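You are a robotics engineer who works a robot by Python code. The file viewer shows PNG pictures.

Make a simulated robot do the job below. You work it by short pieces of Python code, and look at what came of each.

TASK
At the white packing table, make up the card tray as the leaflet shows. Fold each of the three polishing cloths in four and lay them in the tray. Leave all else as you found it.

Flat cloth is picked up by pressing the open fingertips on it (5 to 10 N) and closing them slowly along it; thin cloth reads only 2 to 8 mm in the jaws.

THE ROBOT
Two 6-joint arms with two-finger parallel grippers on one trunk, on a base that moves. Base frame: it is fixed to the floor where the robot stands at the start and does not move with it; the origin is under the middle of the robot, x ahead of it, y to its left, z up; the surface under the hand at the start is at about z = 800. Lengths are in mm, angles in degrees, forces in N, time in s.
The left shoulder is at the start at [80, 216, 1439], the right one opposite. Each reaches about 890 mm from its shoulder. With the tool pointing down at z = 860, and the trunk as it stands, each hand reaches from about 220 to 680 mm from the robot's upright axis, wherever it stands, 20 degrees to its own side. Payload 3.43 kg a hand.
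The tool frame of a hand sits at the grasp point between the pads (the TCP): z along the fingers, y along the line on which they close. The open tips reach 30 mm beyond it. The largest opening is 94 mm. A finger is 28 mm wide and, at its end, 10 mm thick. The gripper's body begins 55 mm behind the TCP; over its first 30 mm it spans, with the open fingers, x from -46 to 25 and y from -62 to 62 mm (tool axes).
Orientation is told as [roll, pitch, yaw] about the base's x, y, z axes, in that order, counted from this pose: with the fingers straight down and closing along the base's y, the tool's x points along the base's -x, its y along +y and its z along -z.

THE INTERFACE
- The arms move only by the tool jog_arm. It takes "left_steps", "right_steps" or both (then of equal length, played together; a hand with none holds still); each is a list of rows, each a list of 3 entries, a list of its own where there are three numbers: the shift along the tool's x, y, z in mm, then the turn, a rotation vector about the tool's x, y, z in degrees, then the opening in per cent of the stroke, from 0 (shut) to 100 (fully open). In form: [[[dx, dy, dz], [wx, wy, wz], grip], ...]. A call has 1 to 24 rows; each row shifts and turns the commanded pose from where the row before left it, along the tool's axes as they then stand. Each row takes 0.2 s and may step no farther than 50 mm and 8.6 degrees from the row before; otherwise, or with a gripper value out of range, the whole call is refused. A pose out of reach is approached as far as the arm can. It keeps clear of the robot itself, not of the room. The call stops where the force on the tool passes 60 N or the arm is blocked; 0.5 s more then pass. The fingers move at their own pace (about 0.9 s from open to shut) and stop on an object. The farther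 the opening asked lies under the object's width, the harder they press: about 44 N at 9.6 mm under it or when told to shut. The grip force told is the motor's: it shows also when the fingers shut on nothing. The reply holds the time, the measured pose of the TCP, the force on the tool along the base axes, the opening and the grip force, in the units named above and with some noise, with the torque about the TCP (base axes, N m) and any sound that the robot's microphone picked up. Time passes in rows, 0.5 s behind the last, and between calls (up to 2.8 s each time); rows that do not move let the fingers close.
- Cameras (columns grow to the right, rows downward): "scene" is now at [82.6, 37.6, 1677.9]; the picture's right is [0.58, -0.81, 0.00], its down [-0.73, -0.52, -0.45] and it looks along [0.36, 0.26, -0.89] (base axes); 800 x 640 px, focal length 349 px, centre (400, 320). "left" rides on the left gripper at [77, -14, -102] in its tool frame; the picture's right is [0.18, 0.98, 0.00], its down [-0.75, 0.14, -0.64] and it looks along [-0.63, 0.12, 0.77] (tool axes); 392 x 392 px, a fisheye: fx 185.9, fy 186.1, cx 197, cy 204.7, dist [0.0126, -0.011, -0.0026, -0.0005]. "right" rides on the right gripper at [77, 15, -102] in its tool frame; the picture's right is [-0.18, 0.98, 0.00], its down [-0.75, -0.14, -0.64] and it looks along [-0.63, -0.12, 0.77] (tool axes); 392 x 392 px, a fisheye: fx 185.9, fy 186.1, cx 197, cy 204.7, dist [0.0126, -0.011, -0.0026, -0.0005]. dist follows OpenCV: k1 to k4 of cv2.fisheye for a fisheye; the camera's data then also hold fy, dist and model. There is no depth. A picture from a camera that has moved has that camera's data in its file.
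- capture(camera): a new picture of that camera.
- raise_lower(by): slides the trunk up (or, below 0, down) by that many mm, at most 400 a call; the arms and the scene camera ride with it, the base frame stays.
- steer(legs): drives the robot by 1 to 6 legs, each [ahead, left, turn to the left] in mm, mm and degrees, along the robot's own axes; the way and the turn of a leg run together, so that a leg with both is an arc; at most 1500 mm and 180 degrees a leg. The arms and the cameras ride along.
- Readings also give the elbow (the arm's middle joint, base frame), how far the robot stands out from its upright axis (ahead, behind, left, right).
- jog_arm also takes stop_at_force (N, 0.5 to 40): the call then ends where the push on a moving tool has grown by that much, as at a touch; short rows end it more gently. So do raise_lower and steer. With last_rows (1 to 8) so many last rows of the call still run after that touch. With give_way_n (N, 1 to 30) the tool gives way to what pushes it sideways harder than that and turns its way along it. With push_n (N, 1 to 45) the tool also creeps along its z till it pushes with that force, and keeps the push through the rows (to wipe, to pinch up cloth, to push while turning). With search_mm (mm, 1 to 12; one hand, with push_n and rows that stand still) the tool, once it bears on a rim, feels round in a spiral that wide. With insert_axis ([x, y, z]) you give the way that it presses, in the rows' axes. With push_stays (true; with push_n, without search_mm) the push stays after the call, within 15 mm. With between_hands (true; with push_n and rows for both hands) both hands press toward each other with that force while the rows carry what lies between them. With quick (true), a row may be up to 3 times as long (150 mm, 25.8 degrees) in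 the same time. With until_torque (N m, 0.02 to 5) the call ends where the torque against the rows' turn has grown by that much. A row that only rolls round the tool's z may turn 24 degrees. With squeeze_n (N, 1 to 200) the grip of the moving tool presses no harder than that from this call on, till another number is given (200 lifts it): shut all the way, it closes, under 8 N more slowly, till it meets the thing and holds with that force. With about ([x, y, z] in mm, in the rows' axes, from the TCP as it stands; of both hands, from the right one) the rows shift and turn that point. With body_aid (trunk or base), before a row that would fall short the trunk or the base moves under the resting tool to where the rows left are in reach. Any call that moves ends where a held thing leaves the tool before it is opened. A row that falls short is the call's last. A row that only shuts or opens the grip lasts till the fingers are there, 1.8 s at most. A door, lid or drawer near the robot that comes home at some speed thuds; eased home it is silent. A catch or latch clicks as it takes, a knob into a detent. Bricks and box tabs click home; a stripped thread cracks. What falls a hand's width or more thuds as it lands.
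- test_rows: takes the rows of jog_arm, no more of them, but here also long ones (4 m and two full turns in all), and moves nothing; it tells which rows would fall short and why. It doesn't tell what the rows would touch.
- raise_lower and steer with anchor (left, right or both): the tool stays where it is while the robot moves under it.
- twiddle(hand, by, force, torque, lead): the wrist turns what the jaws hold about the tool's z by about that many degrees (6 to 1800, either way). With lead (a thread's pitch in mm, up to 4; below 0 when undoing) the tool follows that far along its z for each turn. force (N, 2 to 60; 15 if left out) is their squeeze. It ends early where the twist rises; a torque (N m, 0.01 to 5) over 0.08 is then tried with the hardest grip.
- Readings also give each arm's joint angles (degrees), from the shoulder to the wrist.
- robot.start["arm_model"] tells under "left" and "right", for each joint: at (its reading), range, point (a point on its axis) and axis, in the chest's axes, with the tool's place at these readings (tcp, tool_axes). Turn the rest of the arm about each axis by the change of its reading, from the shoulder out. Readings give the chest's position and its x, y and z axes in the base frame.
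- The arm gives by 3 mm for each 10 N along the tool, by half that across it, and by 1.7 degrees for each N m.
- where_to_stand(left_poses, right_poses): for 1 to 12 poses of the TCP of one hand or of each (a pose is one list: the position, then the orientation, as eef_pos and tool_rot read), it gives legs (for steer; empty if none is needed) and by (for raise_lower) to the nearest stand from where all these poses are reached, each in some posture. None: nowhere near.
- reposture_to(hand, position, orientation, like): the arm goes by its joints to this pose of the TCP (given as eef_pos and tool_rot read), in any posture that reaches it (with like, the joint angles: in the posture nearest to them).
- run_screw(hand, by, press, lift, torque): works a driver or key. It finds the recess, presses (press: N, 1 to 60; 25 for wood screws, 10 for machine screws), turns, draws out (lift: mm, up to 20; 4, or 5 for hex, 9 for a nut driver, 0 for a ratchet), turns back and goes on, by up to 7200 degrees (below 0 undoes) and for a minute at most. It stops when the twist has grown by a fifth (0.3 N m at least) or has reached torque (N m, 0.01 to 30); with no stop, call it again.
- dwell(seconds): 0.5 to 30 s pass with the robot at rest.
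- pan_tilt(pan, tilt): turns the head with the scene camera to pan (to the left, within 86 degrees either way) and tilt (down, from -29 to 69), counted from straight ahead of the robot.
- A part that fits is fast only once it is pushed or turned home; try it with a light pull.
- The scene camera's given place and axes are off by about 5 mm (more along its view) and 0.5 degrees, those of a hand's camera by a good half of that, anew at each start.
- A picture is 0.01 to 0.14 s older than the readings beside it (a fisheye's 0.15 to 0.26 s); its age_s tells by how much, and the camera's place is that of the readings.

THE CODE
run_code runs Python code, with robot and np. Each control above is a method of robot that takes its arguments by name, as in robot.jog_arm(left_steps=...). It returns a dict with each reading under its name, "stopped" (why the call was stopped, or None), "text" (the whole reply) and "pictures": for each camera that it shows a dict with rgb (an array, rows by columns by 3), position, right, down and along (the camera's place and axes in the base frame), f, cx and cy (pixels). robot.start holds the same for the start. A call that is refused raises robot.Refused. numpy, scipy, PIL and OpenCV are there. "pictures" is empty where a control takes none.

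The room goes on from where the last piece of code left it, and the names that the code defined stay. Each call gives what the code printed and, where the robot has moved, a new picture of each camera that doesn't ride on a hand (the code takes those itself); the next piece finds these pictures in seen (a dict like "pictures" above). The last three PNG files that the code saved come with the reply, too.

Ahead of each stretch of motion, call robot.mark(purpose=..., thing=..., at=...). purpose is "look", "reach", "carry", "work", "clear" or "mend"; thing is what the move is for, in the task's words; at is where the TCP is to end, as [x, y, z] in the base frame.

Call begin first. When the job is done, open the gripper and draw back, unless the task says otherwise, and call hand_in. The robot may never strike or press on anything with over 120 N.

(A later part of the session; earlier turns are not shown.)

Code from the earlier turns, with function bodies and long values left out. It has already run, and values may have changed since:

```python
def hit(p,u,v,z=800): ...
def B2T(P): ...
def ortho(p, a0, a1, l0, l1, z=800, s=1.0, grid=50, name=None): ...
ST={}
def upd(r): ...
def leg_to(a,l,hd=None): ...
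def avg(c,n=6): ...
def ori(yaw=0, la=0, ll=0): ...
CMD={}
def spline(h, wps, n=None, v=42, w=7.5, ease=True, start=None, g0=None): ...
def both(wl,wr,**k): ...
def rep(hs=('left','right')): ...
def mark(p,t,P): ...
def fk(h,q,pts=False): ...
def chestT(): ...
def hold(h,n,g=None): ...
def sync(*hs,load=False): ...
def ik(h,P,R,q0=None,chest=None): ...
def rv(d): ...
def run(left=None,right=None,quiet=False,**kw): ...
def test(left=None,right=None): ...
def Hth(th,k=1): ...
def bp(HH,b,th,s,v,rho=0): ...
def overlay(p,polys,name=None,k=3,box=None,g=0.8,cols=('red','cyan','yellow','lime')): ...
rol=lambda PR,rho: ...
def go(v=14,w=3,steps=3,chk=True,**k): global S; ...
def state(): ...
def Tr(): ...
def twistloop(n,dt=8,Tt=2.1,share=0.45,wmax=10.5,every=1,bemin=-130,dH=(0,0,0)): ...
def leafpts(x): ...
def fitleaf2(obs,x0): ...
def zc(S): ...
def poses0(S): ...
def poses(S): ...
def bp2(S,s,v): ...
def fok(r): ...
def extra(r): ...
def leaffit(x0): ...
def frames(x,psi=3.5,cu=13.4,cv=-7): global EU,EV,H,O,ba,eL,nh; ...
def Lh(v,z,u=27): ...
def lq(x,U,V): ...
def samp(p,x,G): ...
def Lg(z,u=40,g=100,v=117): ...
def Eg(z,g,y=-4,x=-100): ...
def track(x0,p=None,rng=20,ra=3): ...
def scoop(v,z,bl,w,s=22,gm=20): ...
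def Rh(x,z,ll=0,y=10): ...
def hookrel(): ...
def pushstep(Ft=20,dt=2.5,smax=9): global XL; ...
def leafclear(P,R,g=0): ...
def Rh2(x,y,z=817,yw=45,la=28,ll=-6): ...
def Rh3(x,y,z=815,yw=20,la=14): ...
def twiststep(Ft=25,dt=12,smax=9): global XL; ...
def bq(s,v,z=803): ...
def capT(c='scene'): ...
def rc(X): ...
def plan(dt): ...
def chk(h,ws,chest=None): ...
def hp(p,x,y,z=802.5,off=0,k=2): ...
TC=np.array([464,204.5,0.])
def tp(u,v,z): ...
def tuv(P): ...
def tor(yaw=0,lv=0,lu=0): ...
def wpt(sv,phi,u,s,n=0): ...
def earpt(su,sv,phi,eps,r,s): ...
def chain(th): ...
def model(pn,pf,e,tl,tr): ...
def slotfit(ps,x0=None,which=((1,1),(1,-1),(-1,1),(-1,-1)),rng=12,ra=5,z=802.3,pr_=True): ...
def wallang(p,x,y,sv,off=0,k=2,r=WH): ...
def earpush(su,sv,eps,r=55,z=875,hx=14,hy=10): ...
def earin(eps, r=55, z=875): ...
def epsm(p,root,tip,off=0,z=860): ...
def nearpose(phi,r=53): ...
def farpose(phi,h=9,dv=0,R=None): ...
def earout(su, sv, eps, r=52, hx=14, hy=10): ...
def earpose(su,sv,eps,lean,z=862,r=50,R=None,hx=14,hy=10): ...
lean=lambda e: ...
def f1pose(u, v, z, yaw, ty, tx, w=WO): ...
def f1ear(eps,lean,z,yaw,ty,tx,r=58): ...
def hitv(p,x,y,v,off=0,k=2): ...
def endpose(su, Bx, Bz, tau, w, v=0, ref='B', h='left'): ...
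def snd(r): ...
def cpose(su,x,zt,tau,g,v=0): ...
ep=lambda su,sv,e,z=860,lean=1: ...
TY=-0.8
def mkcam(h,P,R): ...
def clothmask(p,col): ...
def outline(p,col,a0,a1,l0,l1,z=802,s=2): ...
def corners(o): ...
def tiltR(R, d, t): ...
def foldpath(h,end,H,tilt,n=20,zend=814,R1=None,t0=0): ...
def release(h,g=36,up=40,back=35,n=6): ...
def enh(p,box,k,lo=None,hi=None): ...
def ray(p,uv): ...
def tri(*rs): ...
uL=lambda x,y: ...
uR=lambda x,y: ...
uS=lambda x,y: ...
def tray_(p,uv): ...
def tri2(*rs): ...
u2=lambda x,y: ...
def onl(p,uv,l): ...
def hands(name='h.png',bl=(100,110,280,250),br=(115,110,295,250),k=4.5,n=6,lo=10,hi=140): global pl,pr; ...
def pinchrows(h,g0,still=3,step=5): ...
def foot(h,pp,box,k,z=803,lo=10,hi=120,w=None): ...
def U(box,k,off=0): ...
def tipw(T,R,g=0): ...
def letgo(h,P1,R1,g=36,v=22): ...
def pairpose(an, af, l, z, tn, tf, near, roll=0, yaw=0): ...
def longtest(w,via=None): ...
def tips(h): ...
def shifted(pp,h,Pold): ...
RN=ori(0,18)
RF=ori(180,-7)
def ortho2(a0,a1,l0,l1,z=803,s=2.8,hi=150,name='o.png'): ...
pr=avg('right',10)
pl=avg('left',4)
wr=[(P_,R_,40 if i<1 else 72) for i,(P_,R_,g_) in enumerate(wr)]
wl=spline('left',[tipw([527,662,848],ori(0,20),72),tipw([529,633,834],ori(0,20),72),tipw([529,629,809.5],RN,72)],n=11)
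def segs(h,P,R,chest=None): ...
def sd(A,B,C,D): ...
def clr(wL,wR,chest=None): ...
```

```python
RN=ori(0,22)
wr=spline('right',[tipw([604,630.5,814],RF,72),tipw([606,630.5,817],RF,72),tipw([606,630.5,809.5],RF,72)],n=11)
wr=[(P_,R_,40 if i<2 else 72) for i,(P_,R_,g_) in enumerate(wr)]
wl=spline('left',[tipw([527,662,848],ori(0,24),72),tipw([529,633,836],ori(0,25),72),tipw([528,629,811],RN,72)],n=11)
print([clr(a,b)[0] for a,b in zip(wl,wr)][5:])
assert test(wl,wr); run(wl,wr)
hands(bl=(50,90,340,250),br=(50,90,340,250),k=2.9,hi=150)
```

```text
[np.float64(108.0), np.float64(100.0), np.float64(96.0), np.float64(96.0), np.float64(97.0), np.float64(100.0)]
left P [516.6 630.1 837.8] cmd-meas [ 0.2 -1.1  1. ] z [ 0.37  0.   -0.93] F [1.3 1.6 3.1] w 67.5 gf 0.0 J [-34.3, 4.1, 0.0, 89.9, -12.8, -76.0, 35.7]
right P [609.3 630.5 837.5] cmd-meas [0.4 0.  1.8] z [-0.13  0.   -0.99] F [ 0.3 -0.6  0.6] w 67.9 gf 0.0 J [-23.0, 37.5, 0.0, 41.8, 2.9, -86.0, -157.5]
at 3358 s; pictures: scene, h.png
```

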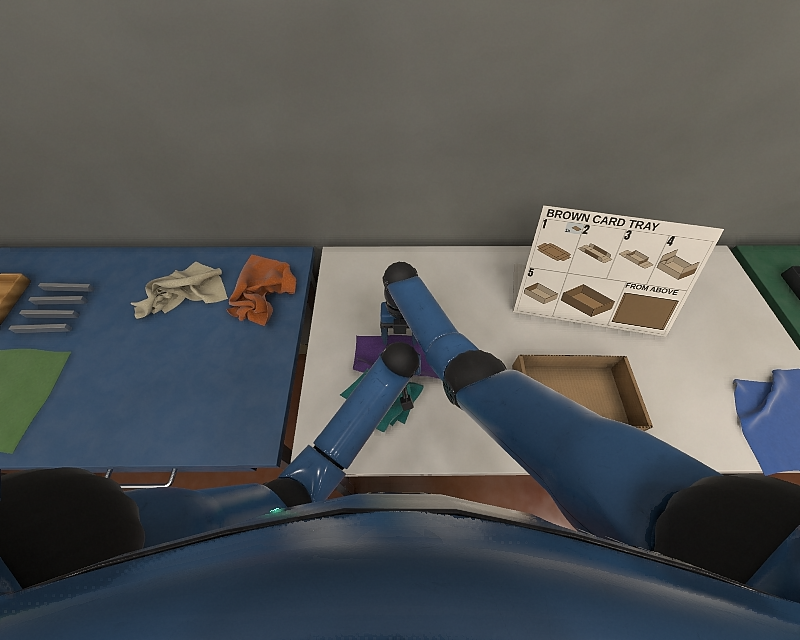

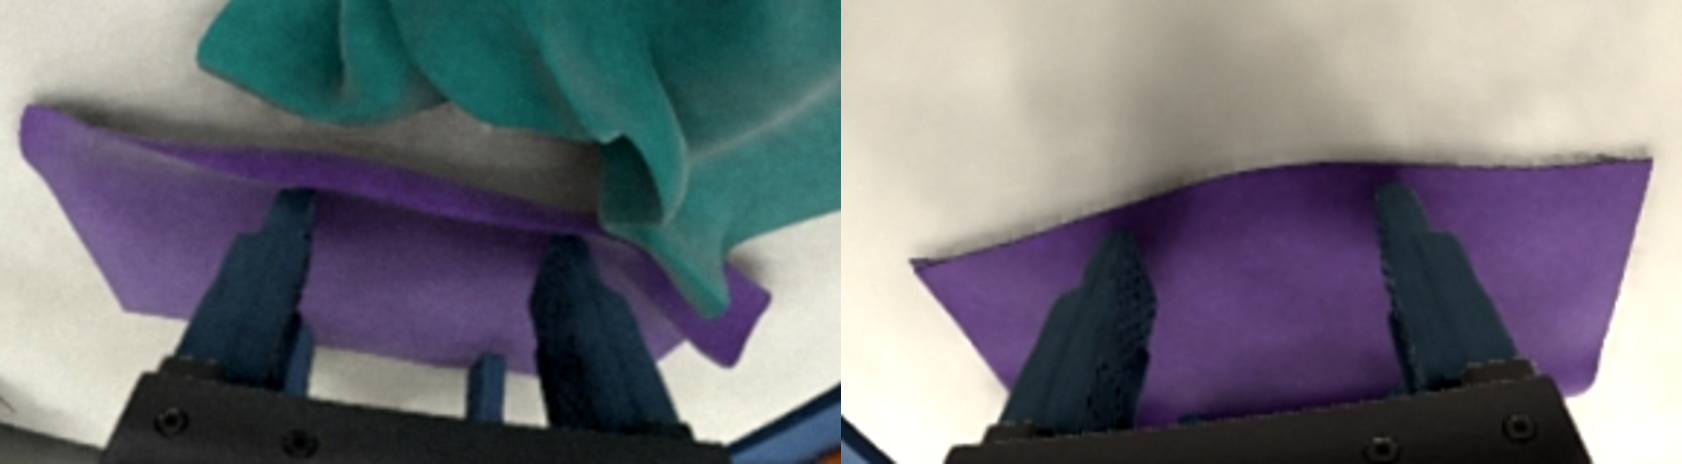

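```python
mark('work','purple polishing cloth (pinch the middle of the strip)',[517,630,835])
def closerows(h,g0,g1,still=3,step=4,tail=2):
    gs=list(np.arange(g0-step,g1,-step))+[g1]*(1+tail)
    return hold(h,still,g0)+[(CMD[h][0],CMD[h][1],float(g)) for g in gs]
r=run(closerows('left',72,32,4),closerows('right',72,32,4),push_n=10); print(ST['time_s'])
hands(bl=(50,90,340,250),br=(50,90,340,250),k=2.9,hi=150)
enh(pr,(130,115,270,205),10,5,130).save('o.png')
```

```text
left P [519.8 629.9 834.9] cmd-meas [ 0.6 -0.5 -3.6] z [ 0.38 -0.   -0.93] F [ 0.3  3.1 13.1] w 30.4 gf 1.4 J [-33.9, 4.6, 0.0, 88.6, -12.6, -74.8, 35.4]
right P [608.6 631.7 833.4] cmd-meas [-0.2  0.3 -3. ] z [-0.12 -0.   -0.99] F [ 0.3 -1.7 10.1] w 30.1 gf 0.5 J [-23.2, 38.1, 0.0, 39.7, 2.7, -84.2, -157.4]
3363.8
at 3364 s; pictures: scene, h.png, o.png
```

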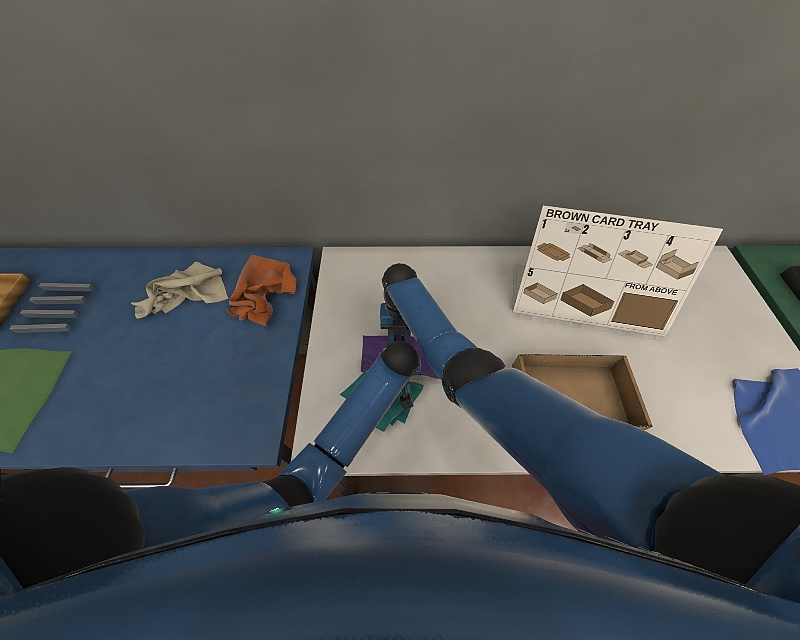

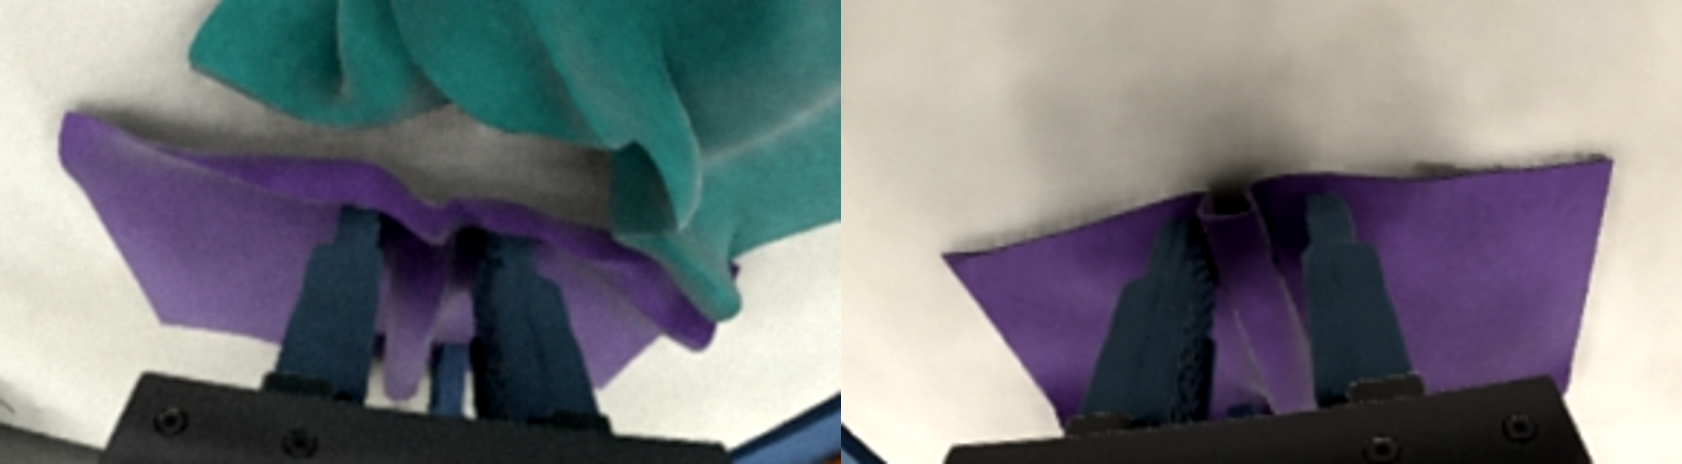

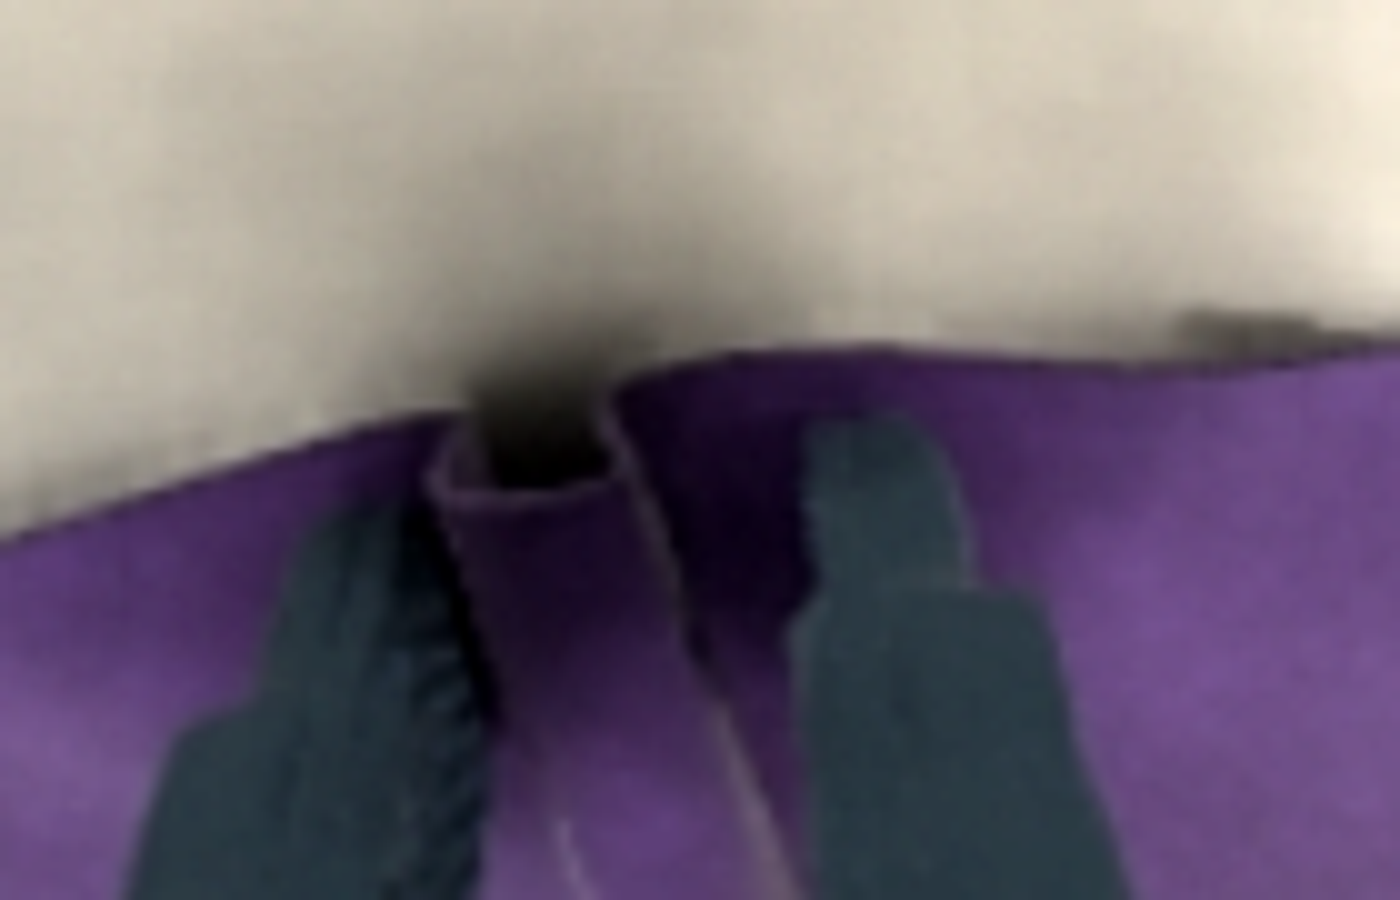

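```python
r=run(closerows('left',32,0,1,4,3),closerows('right',32,0,1,4,3),push_n=9); print(ST['time_s'])
hands(bl=(50,90,340,250),br=(50,90,340,250),k=2.9,hi=150)
enh(pr,(130,115,270,205),10,5,130).save('o.png'); ortho2(480,670,480,780,name='s.png')
```

```text
left P [520.5 629.8 835.2] cmd-meas [ 0.1 -0.2 -2.9] z [ 0.38 -0.   -0.93] F [ 2.5  1.2 10.9] w 2.8 gf 44.0 J [-33.8, 4.7, 0.0, 88.6, -12.3, -74.8, 35.2]
right P [607.7 631.6 833.6] cmd-meas [-0.1  0.3 -2.7] z [-0.12 -0.   -0.99] F [-0.2 -2.   9.1] w 3.5 gf 43.9 J [-23.2, 38.0, 0.0, 39.9, 2.6, -84.5, -157.2]
3368.8
at 3369 s; pictures: scene, h.png, o.png, s.png
```

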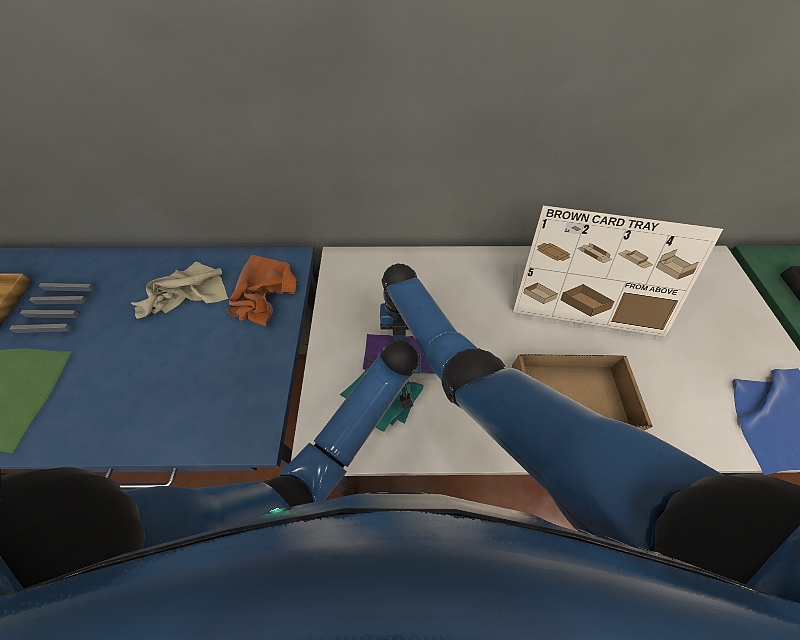

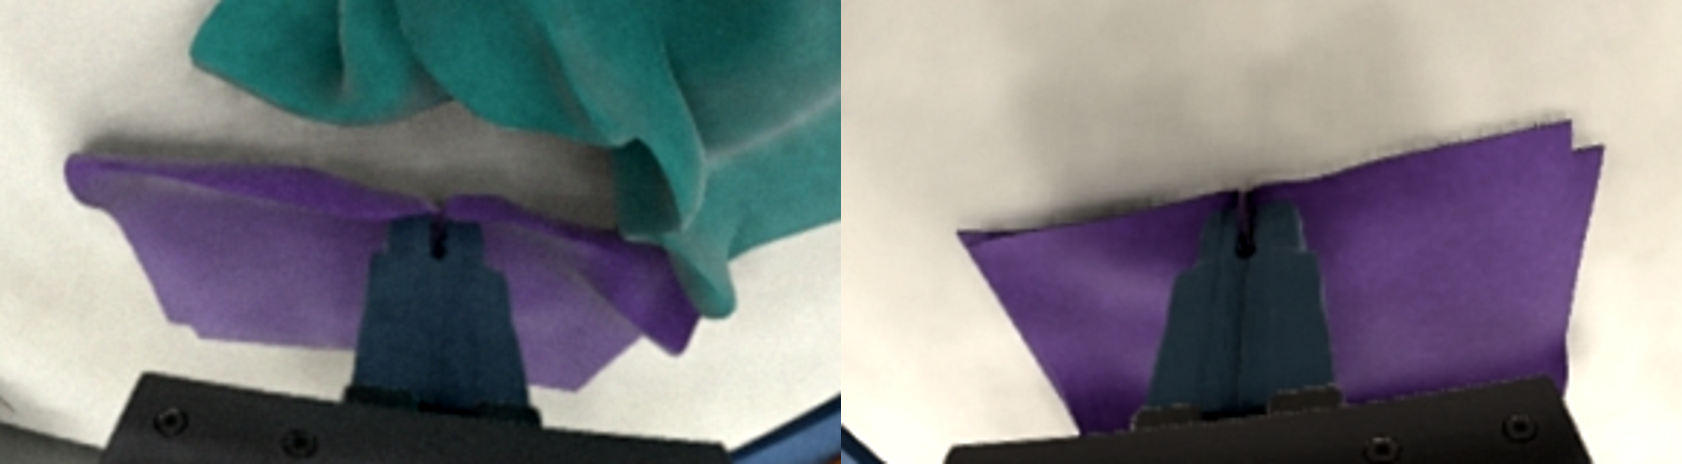

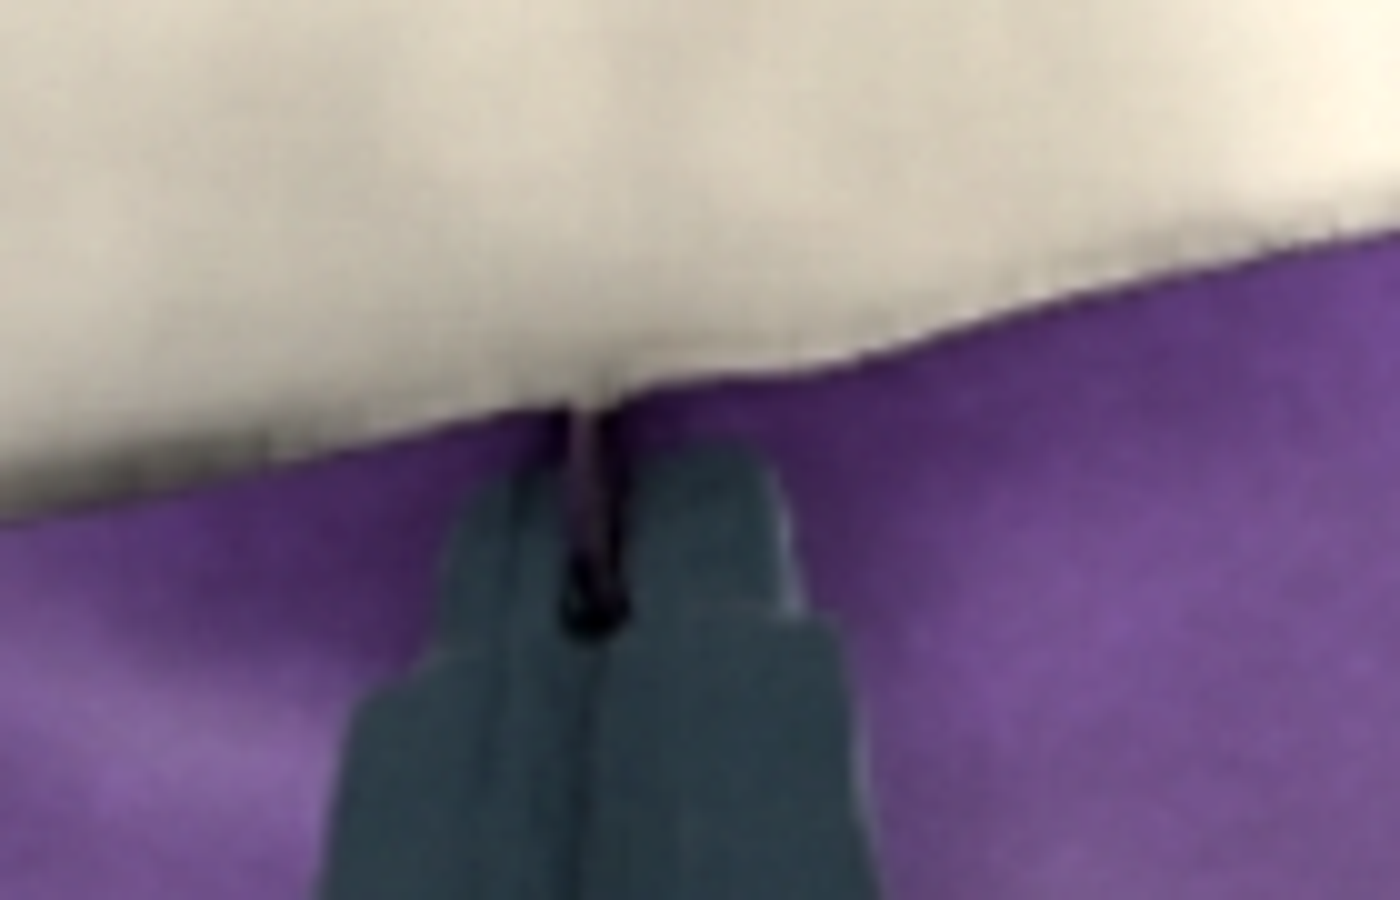

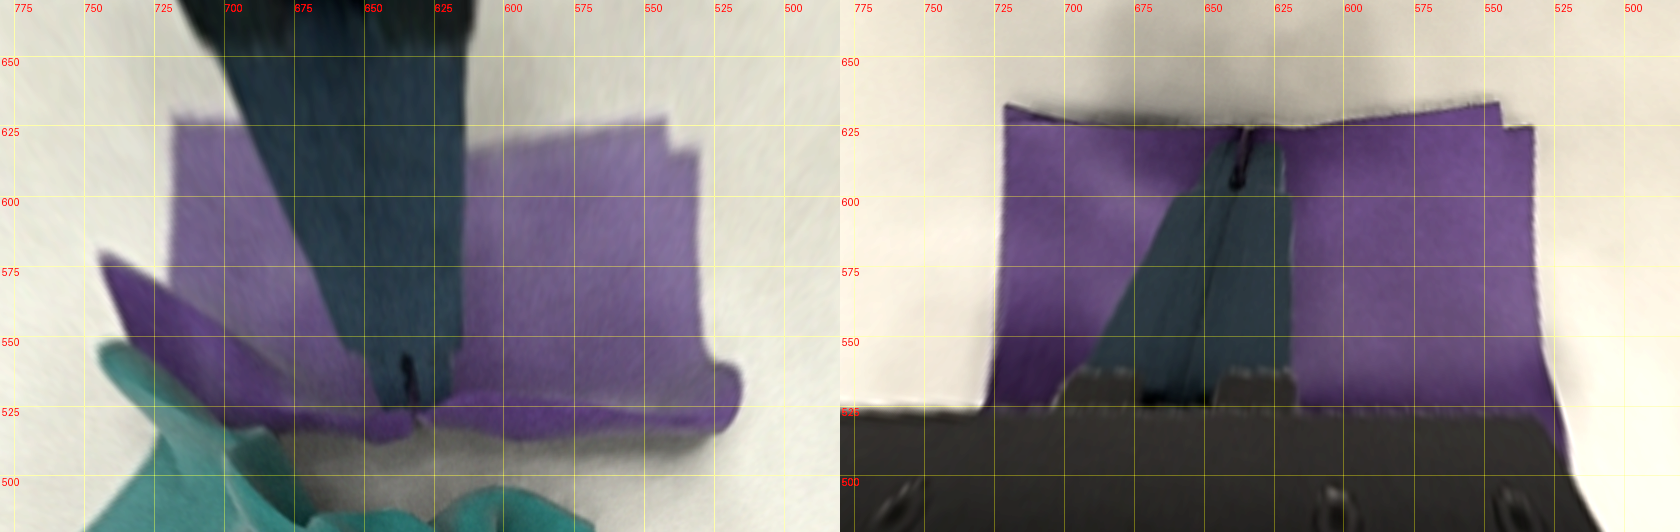

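```python
TL,TR=tips('left'),tips('right'); print(TL,TR)
ch=[42,631,1508]
for l,z,roll in((631,985,0),(680,985,0),(720,985,0),(740,985,0),(720,905,0),(740,905,0),(700,860,0),(660,835,5),(631,813,8),(600,813,8),(580,813,8)):
    w=pairpose(417,491,l,z,22,7,'left',roll); print(l-631,z,clr(w['left'],w['right'],ch))
print(TC,TY)
```

```text
[531.93573573 629.47753382 804.51957067] [603.87702309 631.82024684 801.11874384]
0 985 [  92.   88.  187.  -92. -111.   44. -150.   89.    0.]
49 985 [ 106.  103.  187.  -89. -109.   37. -145.   83.    0.]
89 985 [ 116.  114.  187.  -87. -107.   30. -141.   77.    0.]
109 985 [ 121.  119.  187.  -86. -105.   26. -140.   73.    0.]
89 905 [ 123.  123.  187.  -73.  -92.   33. -143.   61.    0.]
109 905 [ 129.  129.  187.  -72.  -90.   29. -141.   57.    0.]
69 860 [ 128.  128.  187.  -66.  -84.   39. -145.   53.    0.]
29 835 [ 119.  119.  187.  -68.  -80.   50. -153.   56.    0.]
0 813 [ 118.  118.  187.  -68.  -76.   56. -159.   55.    0.]
-31 813 [ 109.  109.  187.  -69.  -78.   59. -162.   58.    0.]
-51 813 [ 104.  104.  187.  -69.  -79.   61. -164.   60.    0.]
[449.  204.8   0. ] -0.8
at 3369 s; pictures: none, as the robot has not moved
```

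```python
mark('work','purple polishing cloth (fold in four)',[520,630,938])
r=upd(robot.raise_lower(by=104)); print(r['stopped'],extra(r)); sync(); rep(); print(chestT()[0])
hands(bl=(70,70,330,260),br=(70,70,330,260),k=3.2,hi=150)
```

```text
None []
left P [520.5 630.3 933.7] cmd-meas [0. 0. 0.] z [ 0.37 -0.   -0.93] F [3.5 2.2 1.2] w 2.8 gf 44.4 J [-33.8, 4.6, 0.0, 88.0, -12.3, -74.5, 35.2]
right P [608.  631.2 932. ] cmd-meas [0. 0. 0.] z [-0.13 -0.01 -0.99] F [ 0.3 -0.8 -0.7] w 3.5 gf 44.0 J [-23.3, 38.2, 0.0, 38.8, 2.5, -83.7, -157.2]
[  44.77898485  629.69654002 1505.3       ]
at 3372 s; pictures: scene, h.png
```

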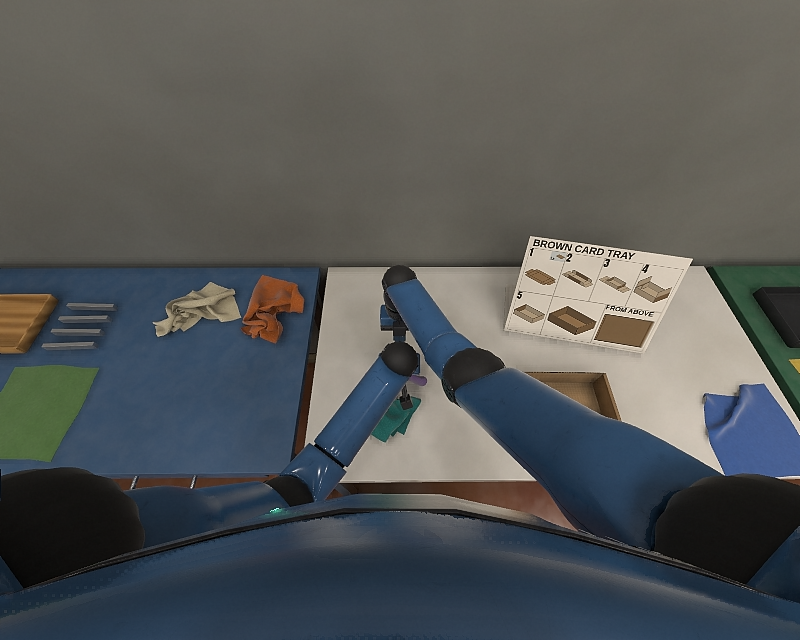

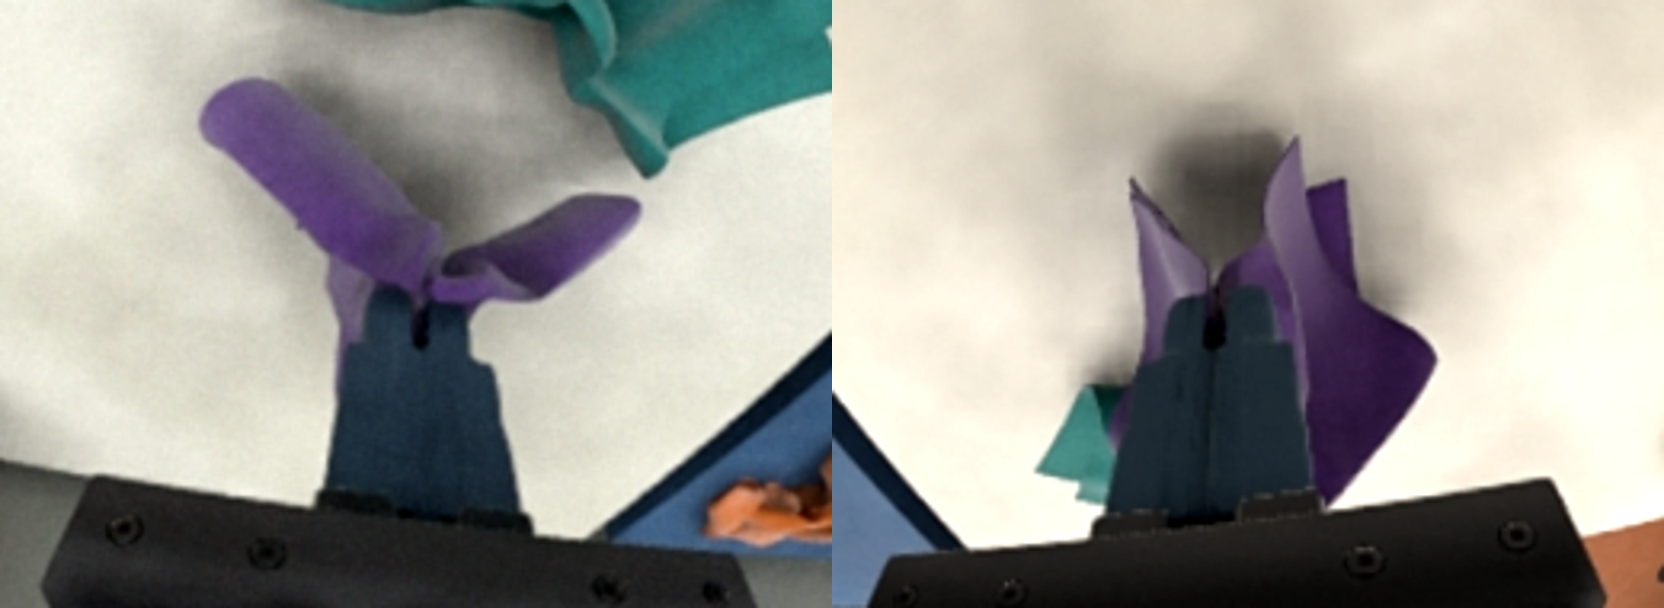

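```python
TL,TR=tips('left'),tips('right'); print(TL,TR)
for cz in(1505,1470,1450):
    ch=[44,631,cz]; print(cz)
    for rel,z,roll in((170,945,0),(200,945,0),(220,945,0),(200,895,0),(170,893,0),(110,880,0),(60,850,3),(0,825,6),(-57,813,8),(-80,813,8)):
        w=pairpose(419,491,631+rel,z,22,7,'left',roll); print('  ',rel,z,clr(w['left'],w['right'],ch))
ul=U((70,70),3.2); ur=U((70,70),3.2,832)
print(tri2(tray_(pl,ul(200,120)),tray_(pr,ur(1437,357))))
for q in((1297,135),(1345,180),(1132,178)): print([B2T(hit(pr,*ur(*q),z)).round() for z in(803,815,825)])
```

```text
[531.59745278 630.25550111 905.84546762] [604.19220095 630.96873546 902.23728427]
1505
   170 945 [ 137.  137.  185.  -76.  -93.   13. -136.   53.    0.]
   200 945 [ 144.  144.  185.  -75.  -88.    4. -134.   42.    0.]
   220 945 [ 150.  150.  185.  -75.  -83.   -1. -133.   33.    0.]
   200 895 [ 161.  161.  185.  -67.  -68.    5. -136.   12.    9.]
   170 893 [ 147.  147.  185.  -67.  -80.   13. -137.   36.    0.]
   110 880 [ 133.  133.  185.  -68.  -85.   29. -141.   51.    0.]
   60 850 [ 123.  123.  185.  -68.  -82.   43. -148.   56.    0.]
   0 825 [ 111.  111.  185.  -69.  -80.   54. -156.   59.    0.]
   -57 813 [  99.   99.  185.  -70.  -80.   61. -165.   62.    0.]
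   -80 813 [  93.   93.  185.  -70.  -81.   64. -168.   64.    0.]
1470
   170 945 [ 133.  132.  185.  -83.  -99.   12. -135.   60.    0.]
   200 945 [ 140.  139.  185.  -82.  -96.    4. -133.   52.    0.]
   220 945 [ 144.  144.  185.  -82.  -92.   -1. -132.   45.    0.]
   200 895 [ 147.  147.  185.  -73.  -84.    4. -134.   37.    0.]
   170 893 [ 139.  139.  185.  -73.  -89.   13. -136.   48.    0.]
   110 880 [ 126.  126.  185.  -74.  -93.   28. -141.   61.    0.]
   60 850 [ 114.  114.  185.  -74.  -90.   41. -147.   65.    0.]
   0 825 [  99.   99.  185.  -75.  -87.   51. -155.   69.    0.]
   -57 813 [  83.   83.  185.  -76.  -87.   58. -164.   72.    0.]
   -80 813 [  76.   76.  185.  -77.  -88.   61. -167.   73.    0.]
1450
   170 945 [ 132.  130.  185.  -86. -103.   12. -135.   64.    0.]
   200 945 [ 138.  137.  185.  -86.  -99.    4. -133.   56.    0.]
   220 945 [ 142.  141.  185.  -86.  -96.   -1. -132.   50.    0.]
   200 895 [ 143.  143.  185.  -76.  -89.    4. -134.   44.    0.]
   170 893 [ 136.  136.  185.  -77.  -93.   13. -136.   54.    0.]
   110 880 [ 123.  123.  185.  -77.  -97.   27. -140.   65.    0.]
   60 850 [ 111.  111.  185.  -77.  -94.   40. -146.   70.    0.]
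   0 825 [  93.   93.  185.  -79.  -91.   50. -155.   73.    0.]
   -57 813 [  75.   75.  185.  -80.  -91.   57. -163.   76.    0.]
   -80 813 [  68.   68.  185.  -80.  -92.   59. -166.   78.    0.]
(array([524.4, 555.6, 832.6]), [1.1, 1.1])
[array([620., 603., 803.]), array([625., 604., 815.]), array([628., 605., 825.])]
[array([599., 587., 803.]), array([604., 589., 815.]), array([609., 590., 825.])]
[array([616., 669., 803.]), array([620., 666., 815.]), array([624., 664., 825.])]
at 3372 s; pictures: none, as the robot has not moved
```

```python
mark('carry','purple polishing cloth',[408,430,973])
AN,AF=419,492
def pp(an,l,z,roll=0,g=0,tn=22,tf=7,sep=73,dz=-1):
    Rx=rv(np.array([roll,0,0.]))
    return tipw([an,l,z],Rx@ori(0,tn),g),tipw([an+sep,l,z+dz],Rx@ori(180,-tf),g)
def pairpath(ps,**k): return both([q[0] for q in ps],[q[1] for q in ps],**k)
wl,wr=pairpath([pp(515,665,932),pp(460,745,945),pp(AN,830,946)],v=24)
print(len(wl),[clr(a,b)[0] for a,b in zip(wl,wr)]); assert test(wl,wr); run(wl,wr)
r=upd(robot.steer(legs=[leg_to(42,228)])); print(r['stopped'],extra(r)); sync(); rep(); print(chestT()[0])
hands(bl=(0,30,392,290),br=(0,30,392,290),k=2.1,hi=170)
p=avg('scene',6); ortho(p,300,620,20,520,z=864,s=2.6,grid=25,name='o.png')
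```

```text
12 [np.float64(99.0), np.float64(98.0), np.float64(101.0), np.float64(104.0), np.float64(109.0), np.float64(114.0), np.float64(120.0), np.float64(126.0), np.float64(131.0), np.float64(137.0), np.float64(142.0), np.float64(145.0)]
left P [407.  829.7 974.3] cmd-meas [ 0.8  0.3 -0.5] z [ 0.37 -0.   -0.93] F [ 2.2 -0.1  1.3] w 2.8 gf 44.3 J [-4.1, -23.8, 0.0, 121.5, -1.5, -75.9, 4.3]
right P [494.4 828.8 975.6] cmd-meas [ 1.3  1.2 -0.8] z [-0.13  0.   -0.99] F [-0.4 -1.  -0.5] w 3.5 gf 44.0 J [-46.3, 40.2, 0.0, 43.3, 5.3, -88.3, -134.1]
None []
left P [405.1 436.6 973.7] cmd-meas [0. 0. 0.] z [ 0.37 -0.   -0.93] F [2.3 2.  2.6] w 2.8 gf 43.7 J [-4.1, -23.8, 0.0, 121.5, -1.5, -75.9, 4.2]
right P [492.5 436.3 975.2] cmd-meas [0. 0. 0.] z [-0.13  0.   -0.99] F [-0.2 -1.1 -0.6] w 3.5 gf 44.4 J [-46.3, 40.2, 0.0, 43.3, 5.3, -88.3, -134.2]
[  43.15536586  235.94091294 1505.3       ]
at 3379 s; pictures: scene, h.png, o.png
```

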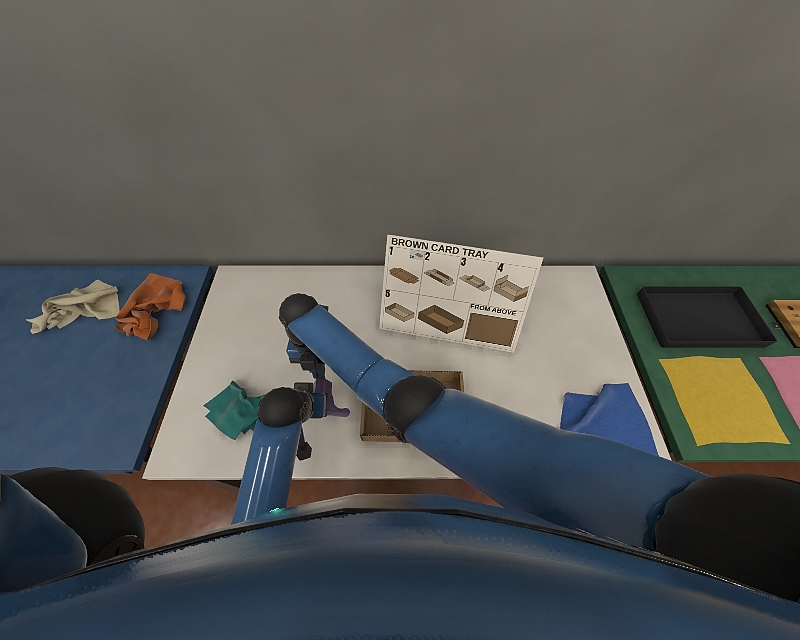

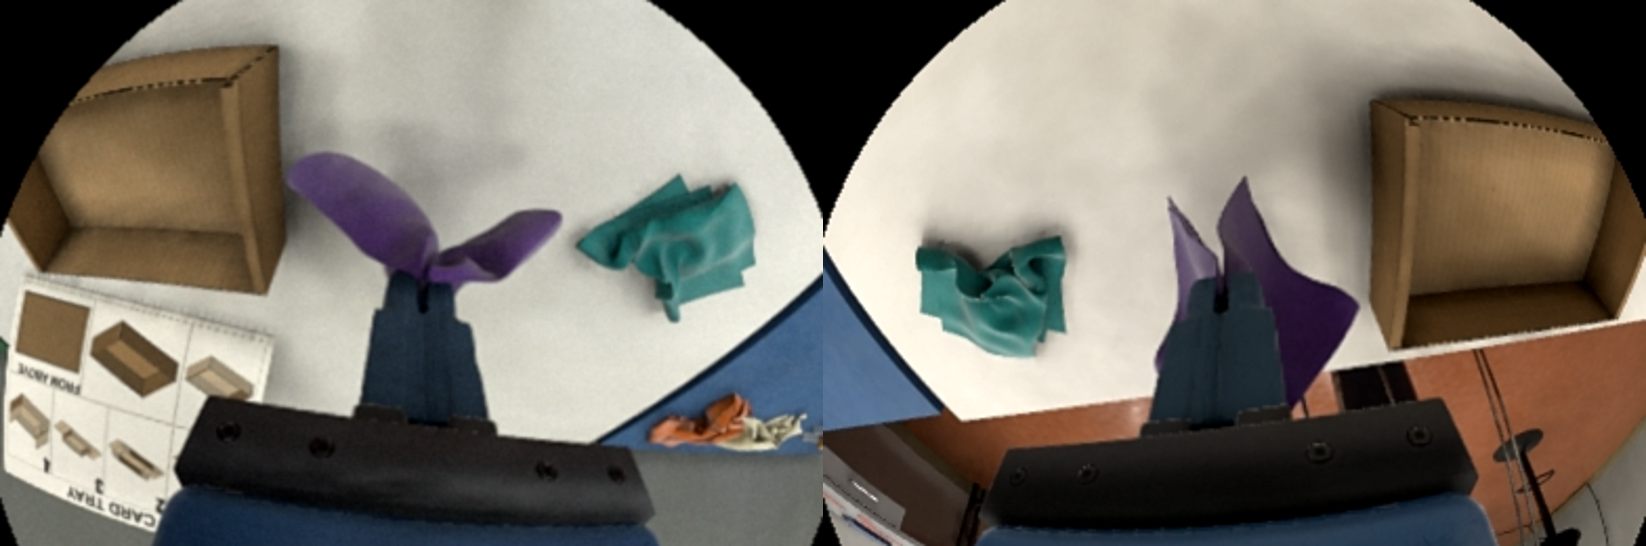

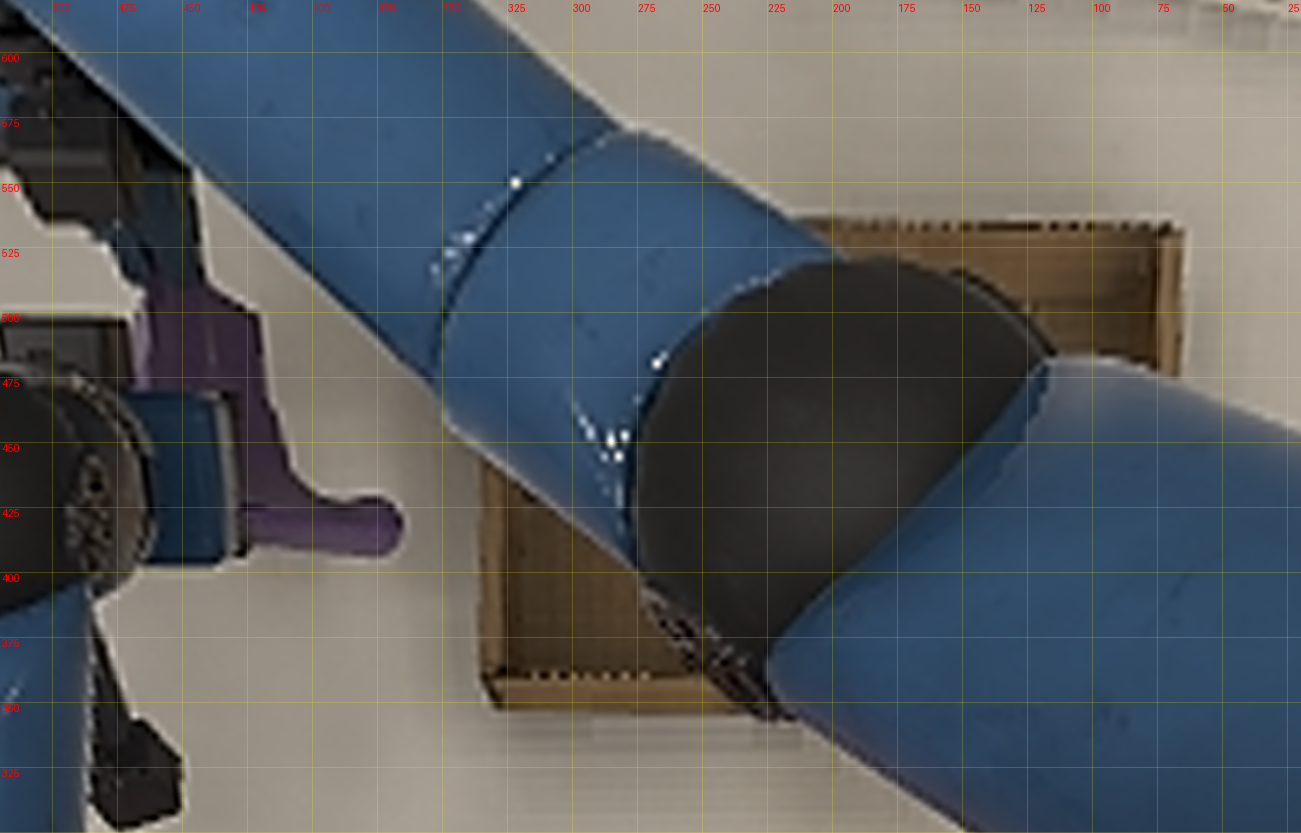

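```python
mark('carry','purple polishing cloth (into the tray)',[402,148,841])
ps=[pp(416,430,922),pp(414,398,907),pp(414,340,903),pp(414,295,888,1),pp(414,255,862,3),pp(414,215,838,5),pp(414,180,823,7),pp(414,152,815,8)]
wl,wr=pairpath(ps,v=17)
print(len(wl),clr(wl[-1],wr[-1]),clr(wl[3],wr[3])); assert test(wl,wr)
r=run(wl,wr,stop_at_force=None) if False else run(wl,wr)
hands(bl=(40,40,360,290),br=(40,40,360,290),k=2.6,hi=130)
```

```text
21 [  92.   92.  187.  -71.  -81.   64. -168.   65.    0.] [ 143.  143.  187.  -70.  -85.   14. -136.   44.    0.]
TEST ["left hand would fall short: row 20, 21 (row 20: the arm would meet the robot's body; short by 9.0 mm and 0.0 degrees; no clear posture reaches the last pose from here; it does with the base -71.0 mm ahead and -71.0 to the left; it does with the tool turned by [-12.0, -8.0, -6.0] degrees about the base axes; with body_aid the robot looks for a place from which the rows are in reach)"]
Traceback (most recent call last):
  File "code289", line 4, in <module>
    print(len(wl),clr(wl[-1],wr[-1]),clr(wl[3],wr[3])); assert test(wl,wr)
                                                               ~~~~^^^^^^^
AssertionError
at 3379 s; pictures: scene
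```

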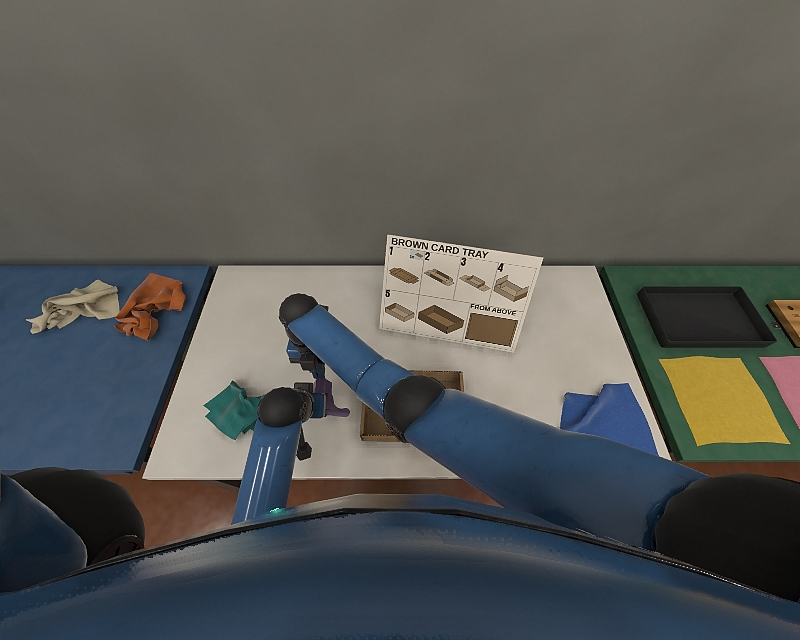

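```python
ps=[pp(416,430,922),pp(414,398,907),pp(414,340,903),pp(414,295,888,1),pp(414,255,862,3),pp(414,220,838,5),pp(414,192,824,7)]
wl,wr=pairpath(ps,v=17)
assert test(wl,wr)
r=run(wl,wr)
hands(bl=(40,40,360,290),br=(40,40,360,290),k=2.6,hi=130)
```

```text
left P [402.9 186.3 852. ] cmd-meas [-0.1  2.3 -0.4] z [ 0.38  0.11 -0.92] F [2.7 3.1 2.4] w 2.8 gf 43.8 J [-54.7, 1.8, 0.0, 75.9, -23.2, -71.4, 59.4]
right P [490.5 186.5 852.8] cmd-meas [ 0.1  1.9 -0.2] z [-0.12  0.12 -0.99] F [-0.1 -0.3  0. ] w 3.5 gf 44.3 J [-20.0, 12.7, 0.0, 64.8, 9.0, -81.8, -161.7]
at 3383 s; pictures: scene, h.png
```

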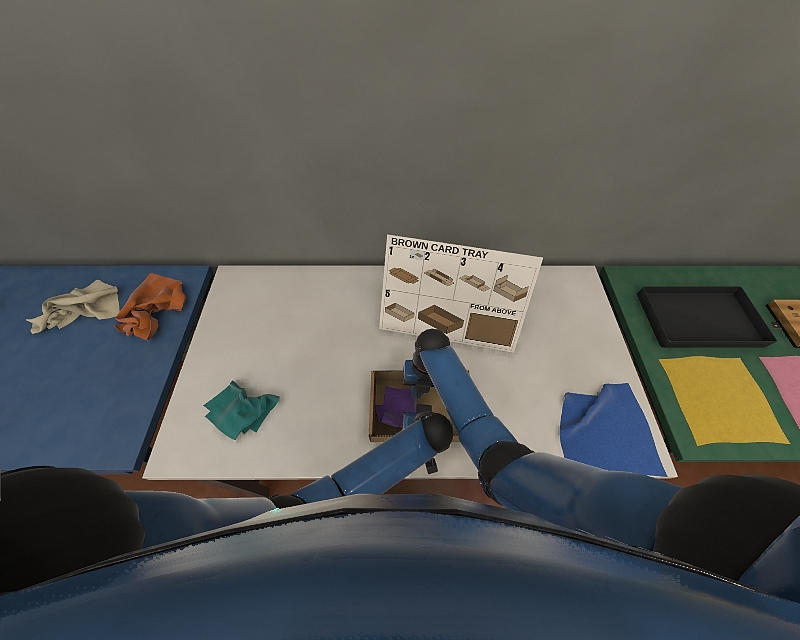

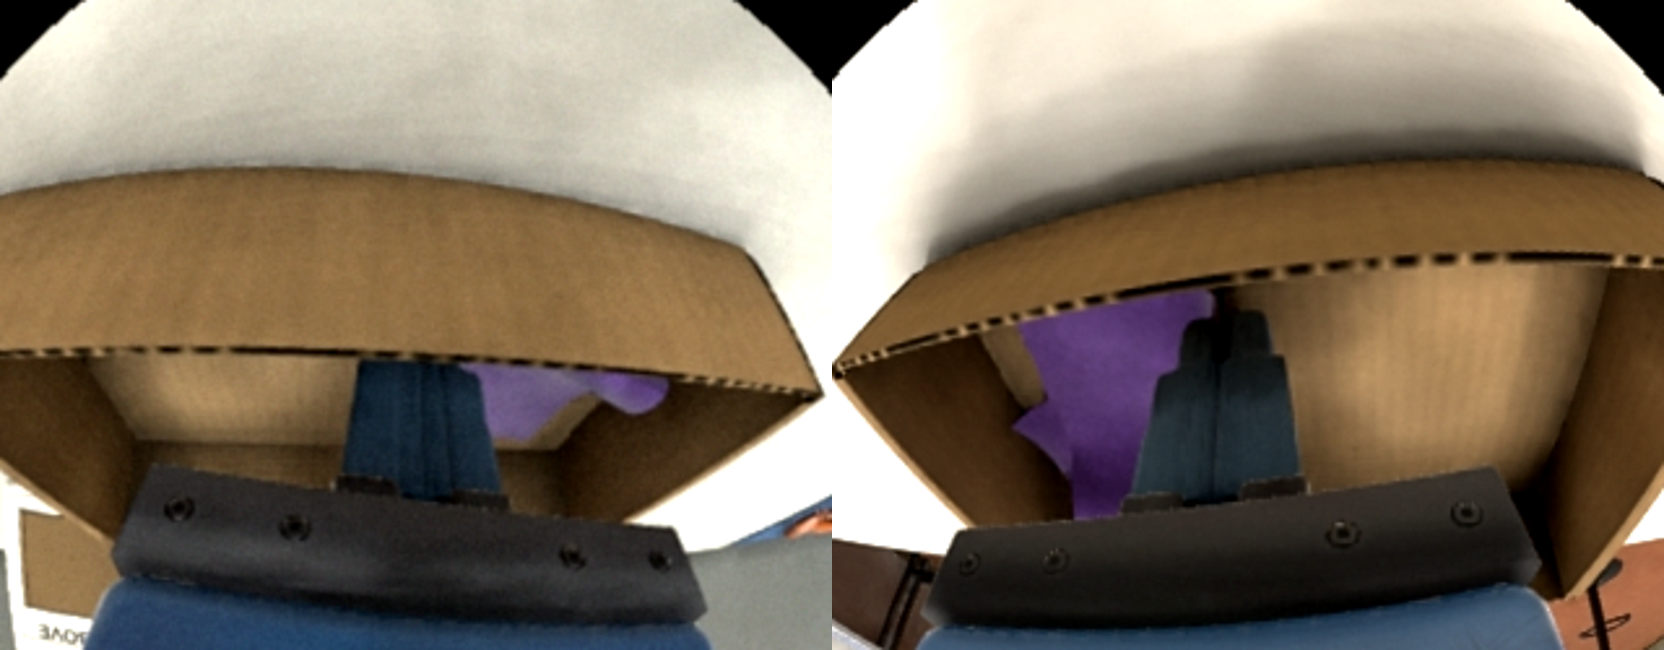

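```python
p=avg('scene',12); enh(p,(355,355,485,455),11,5,130).save('s.png')
A=ortho(p,330,570,20,360,z=864,s=3,grid=25,name='o.png')
pr=avg('right',10); pl=avg('left',10); enh(pr,(60,130,230,260),8,5,110).save('h.png')
ur=U((40,40),2.6,832); ul=U((40,40),2.6)
print('far wall top-left',B2T(hit(pr,*ur(838,372),864)).round(),'near-right inner top',B2T(hit(pr,*ur(1562,592),864)).round())
print('near wall top-left',B2T(hit(pl,*ul(822,395),864)).round(),'floor corners',[B2T(hit(pl,*ul(*q),803)).round() for q in((137,440),(556,450))],B2T(hit(pr,*ur(1555,455),803)).round(),B2T(hit(pr,*ur(1607,270),803)).round())
```

```text
far wall top-left [533. 307. 864.] near-right inner top [377.  60. 864.]
near wall top-left [362. 305. 864.] floor corners [array([534.,  57., 803.]), array([531., 302., 803.])] [400.  54. 803.] [501.  60. 803.]
at 3383 s; pictures: s.png, o.png, h.png
```

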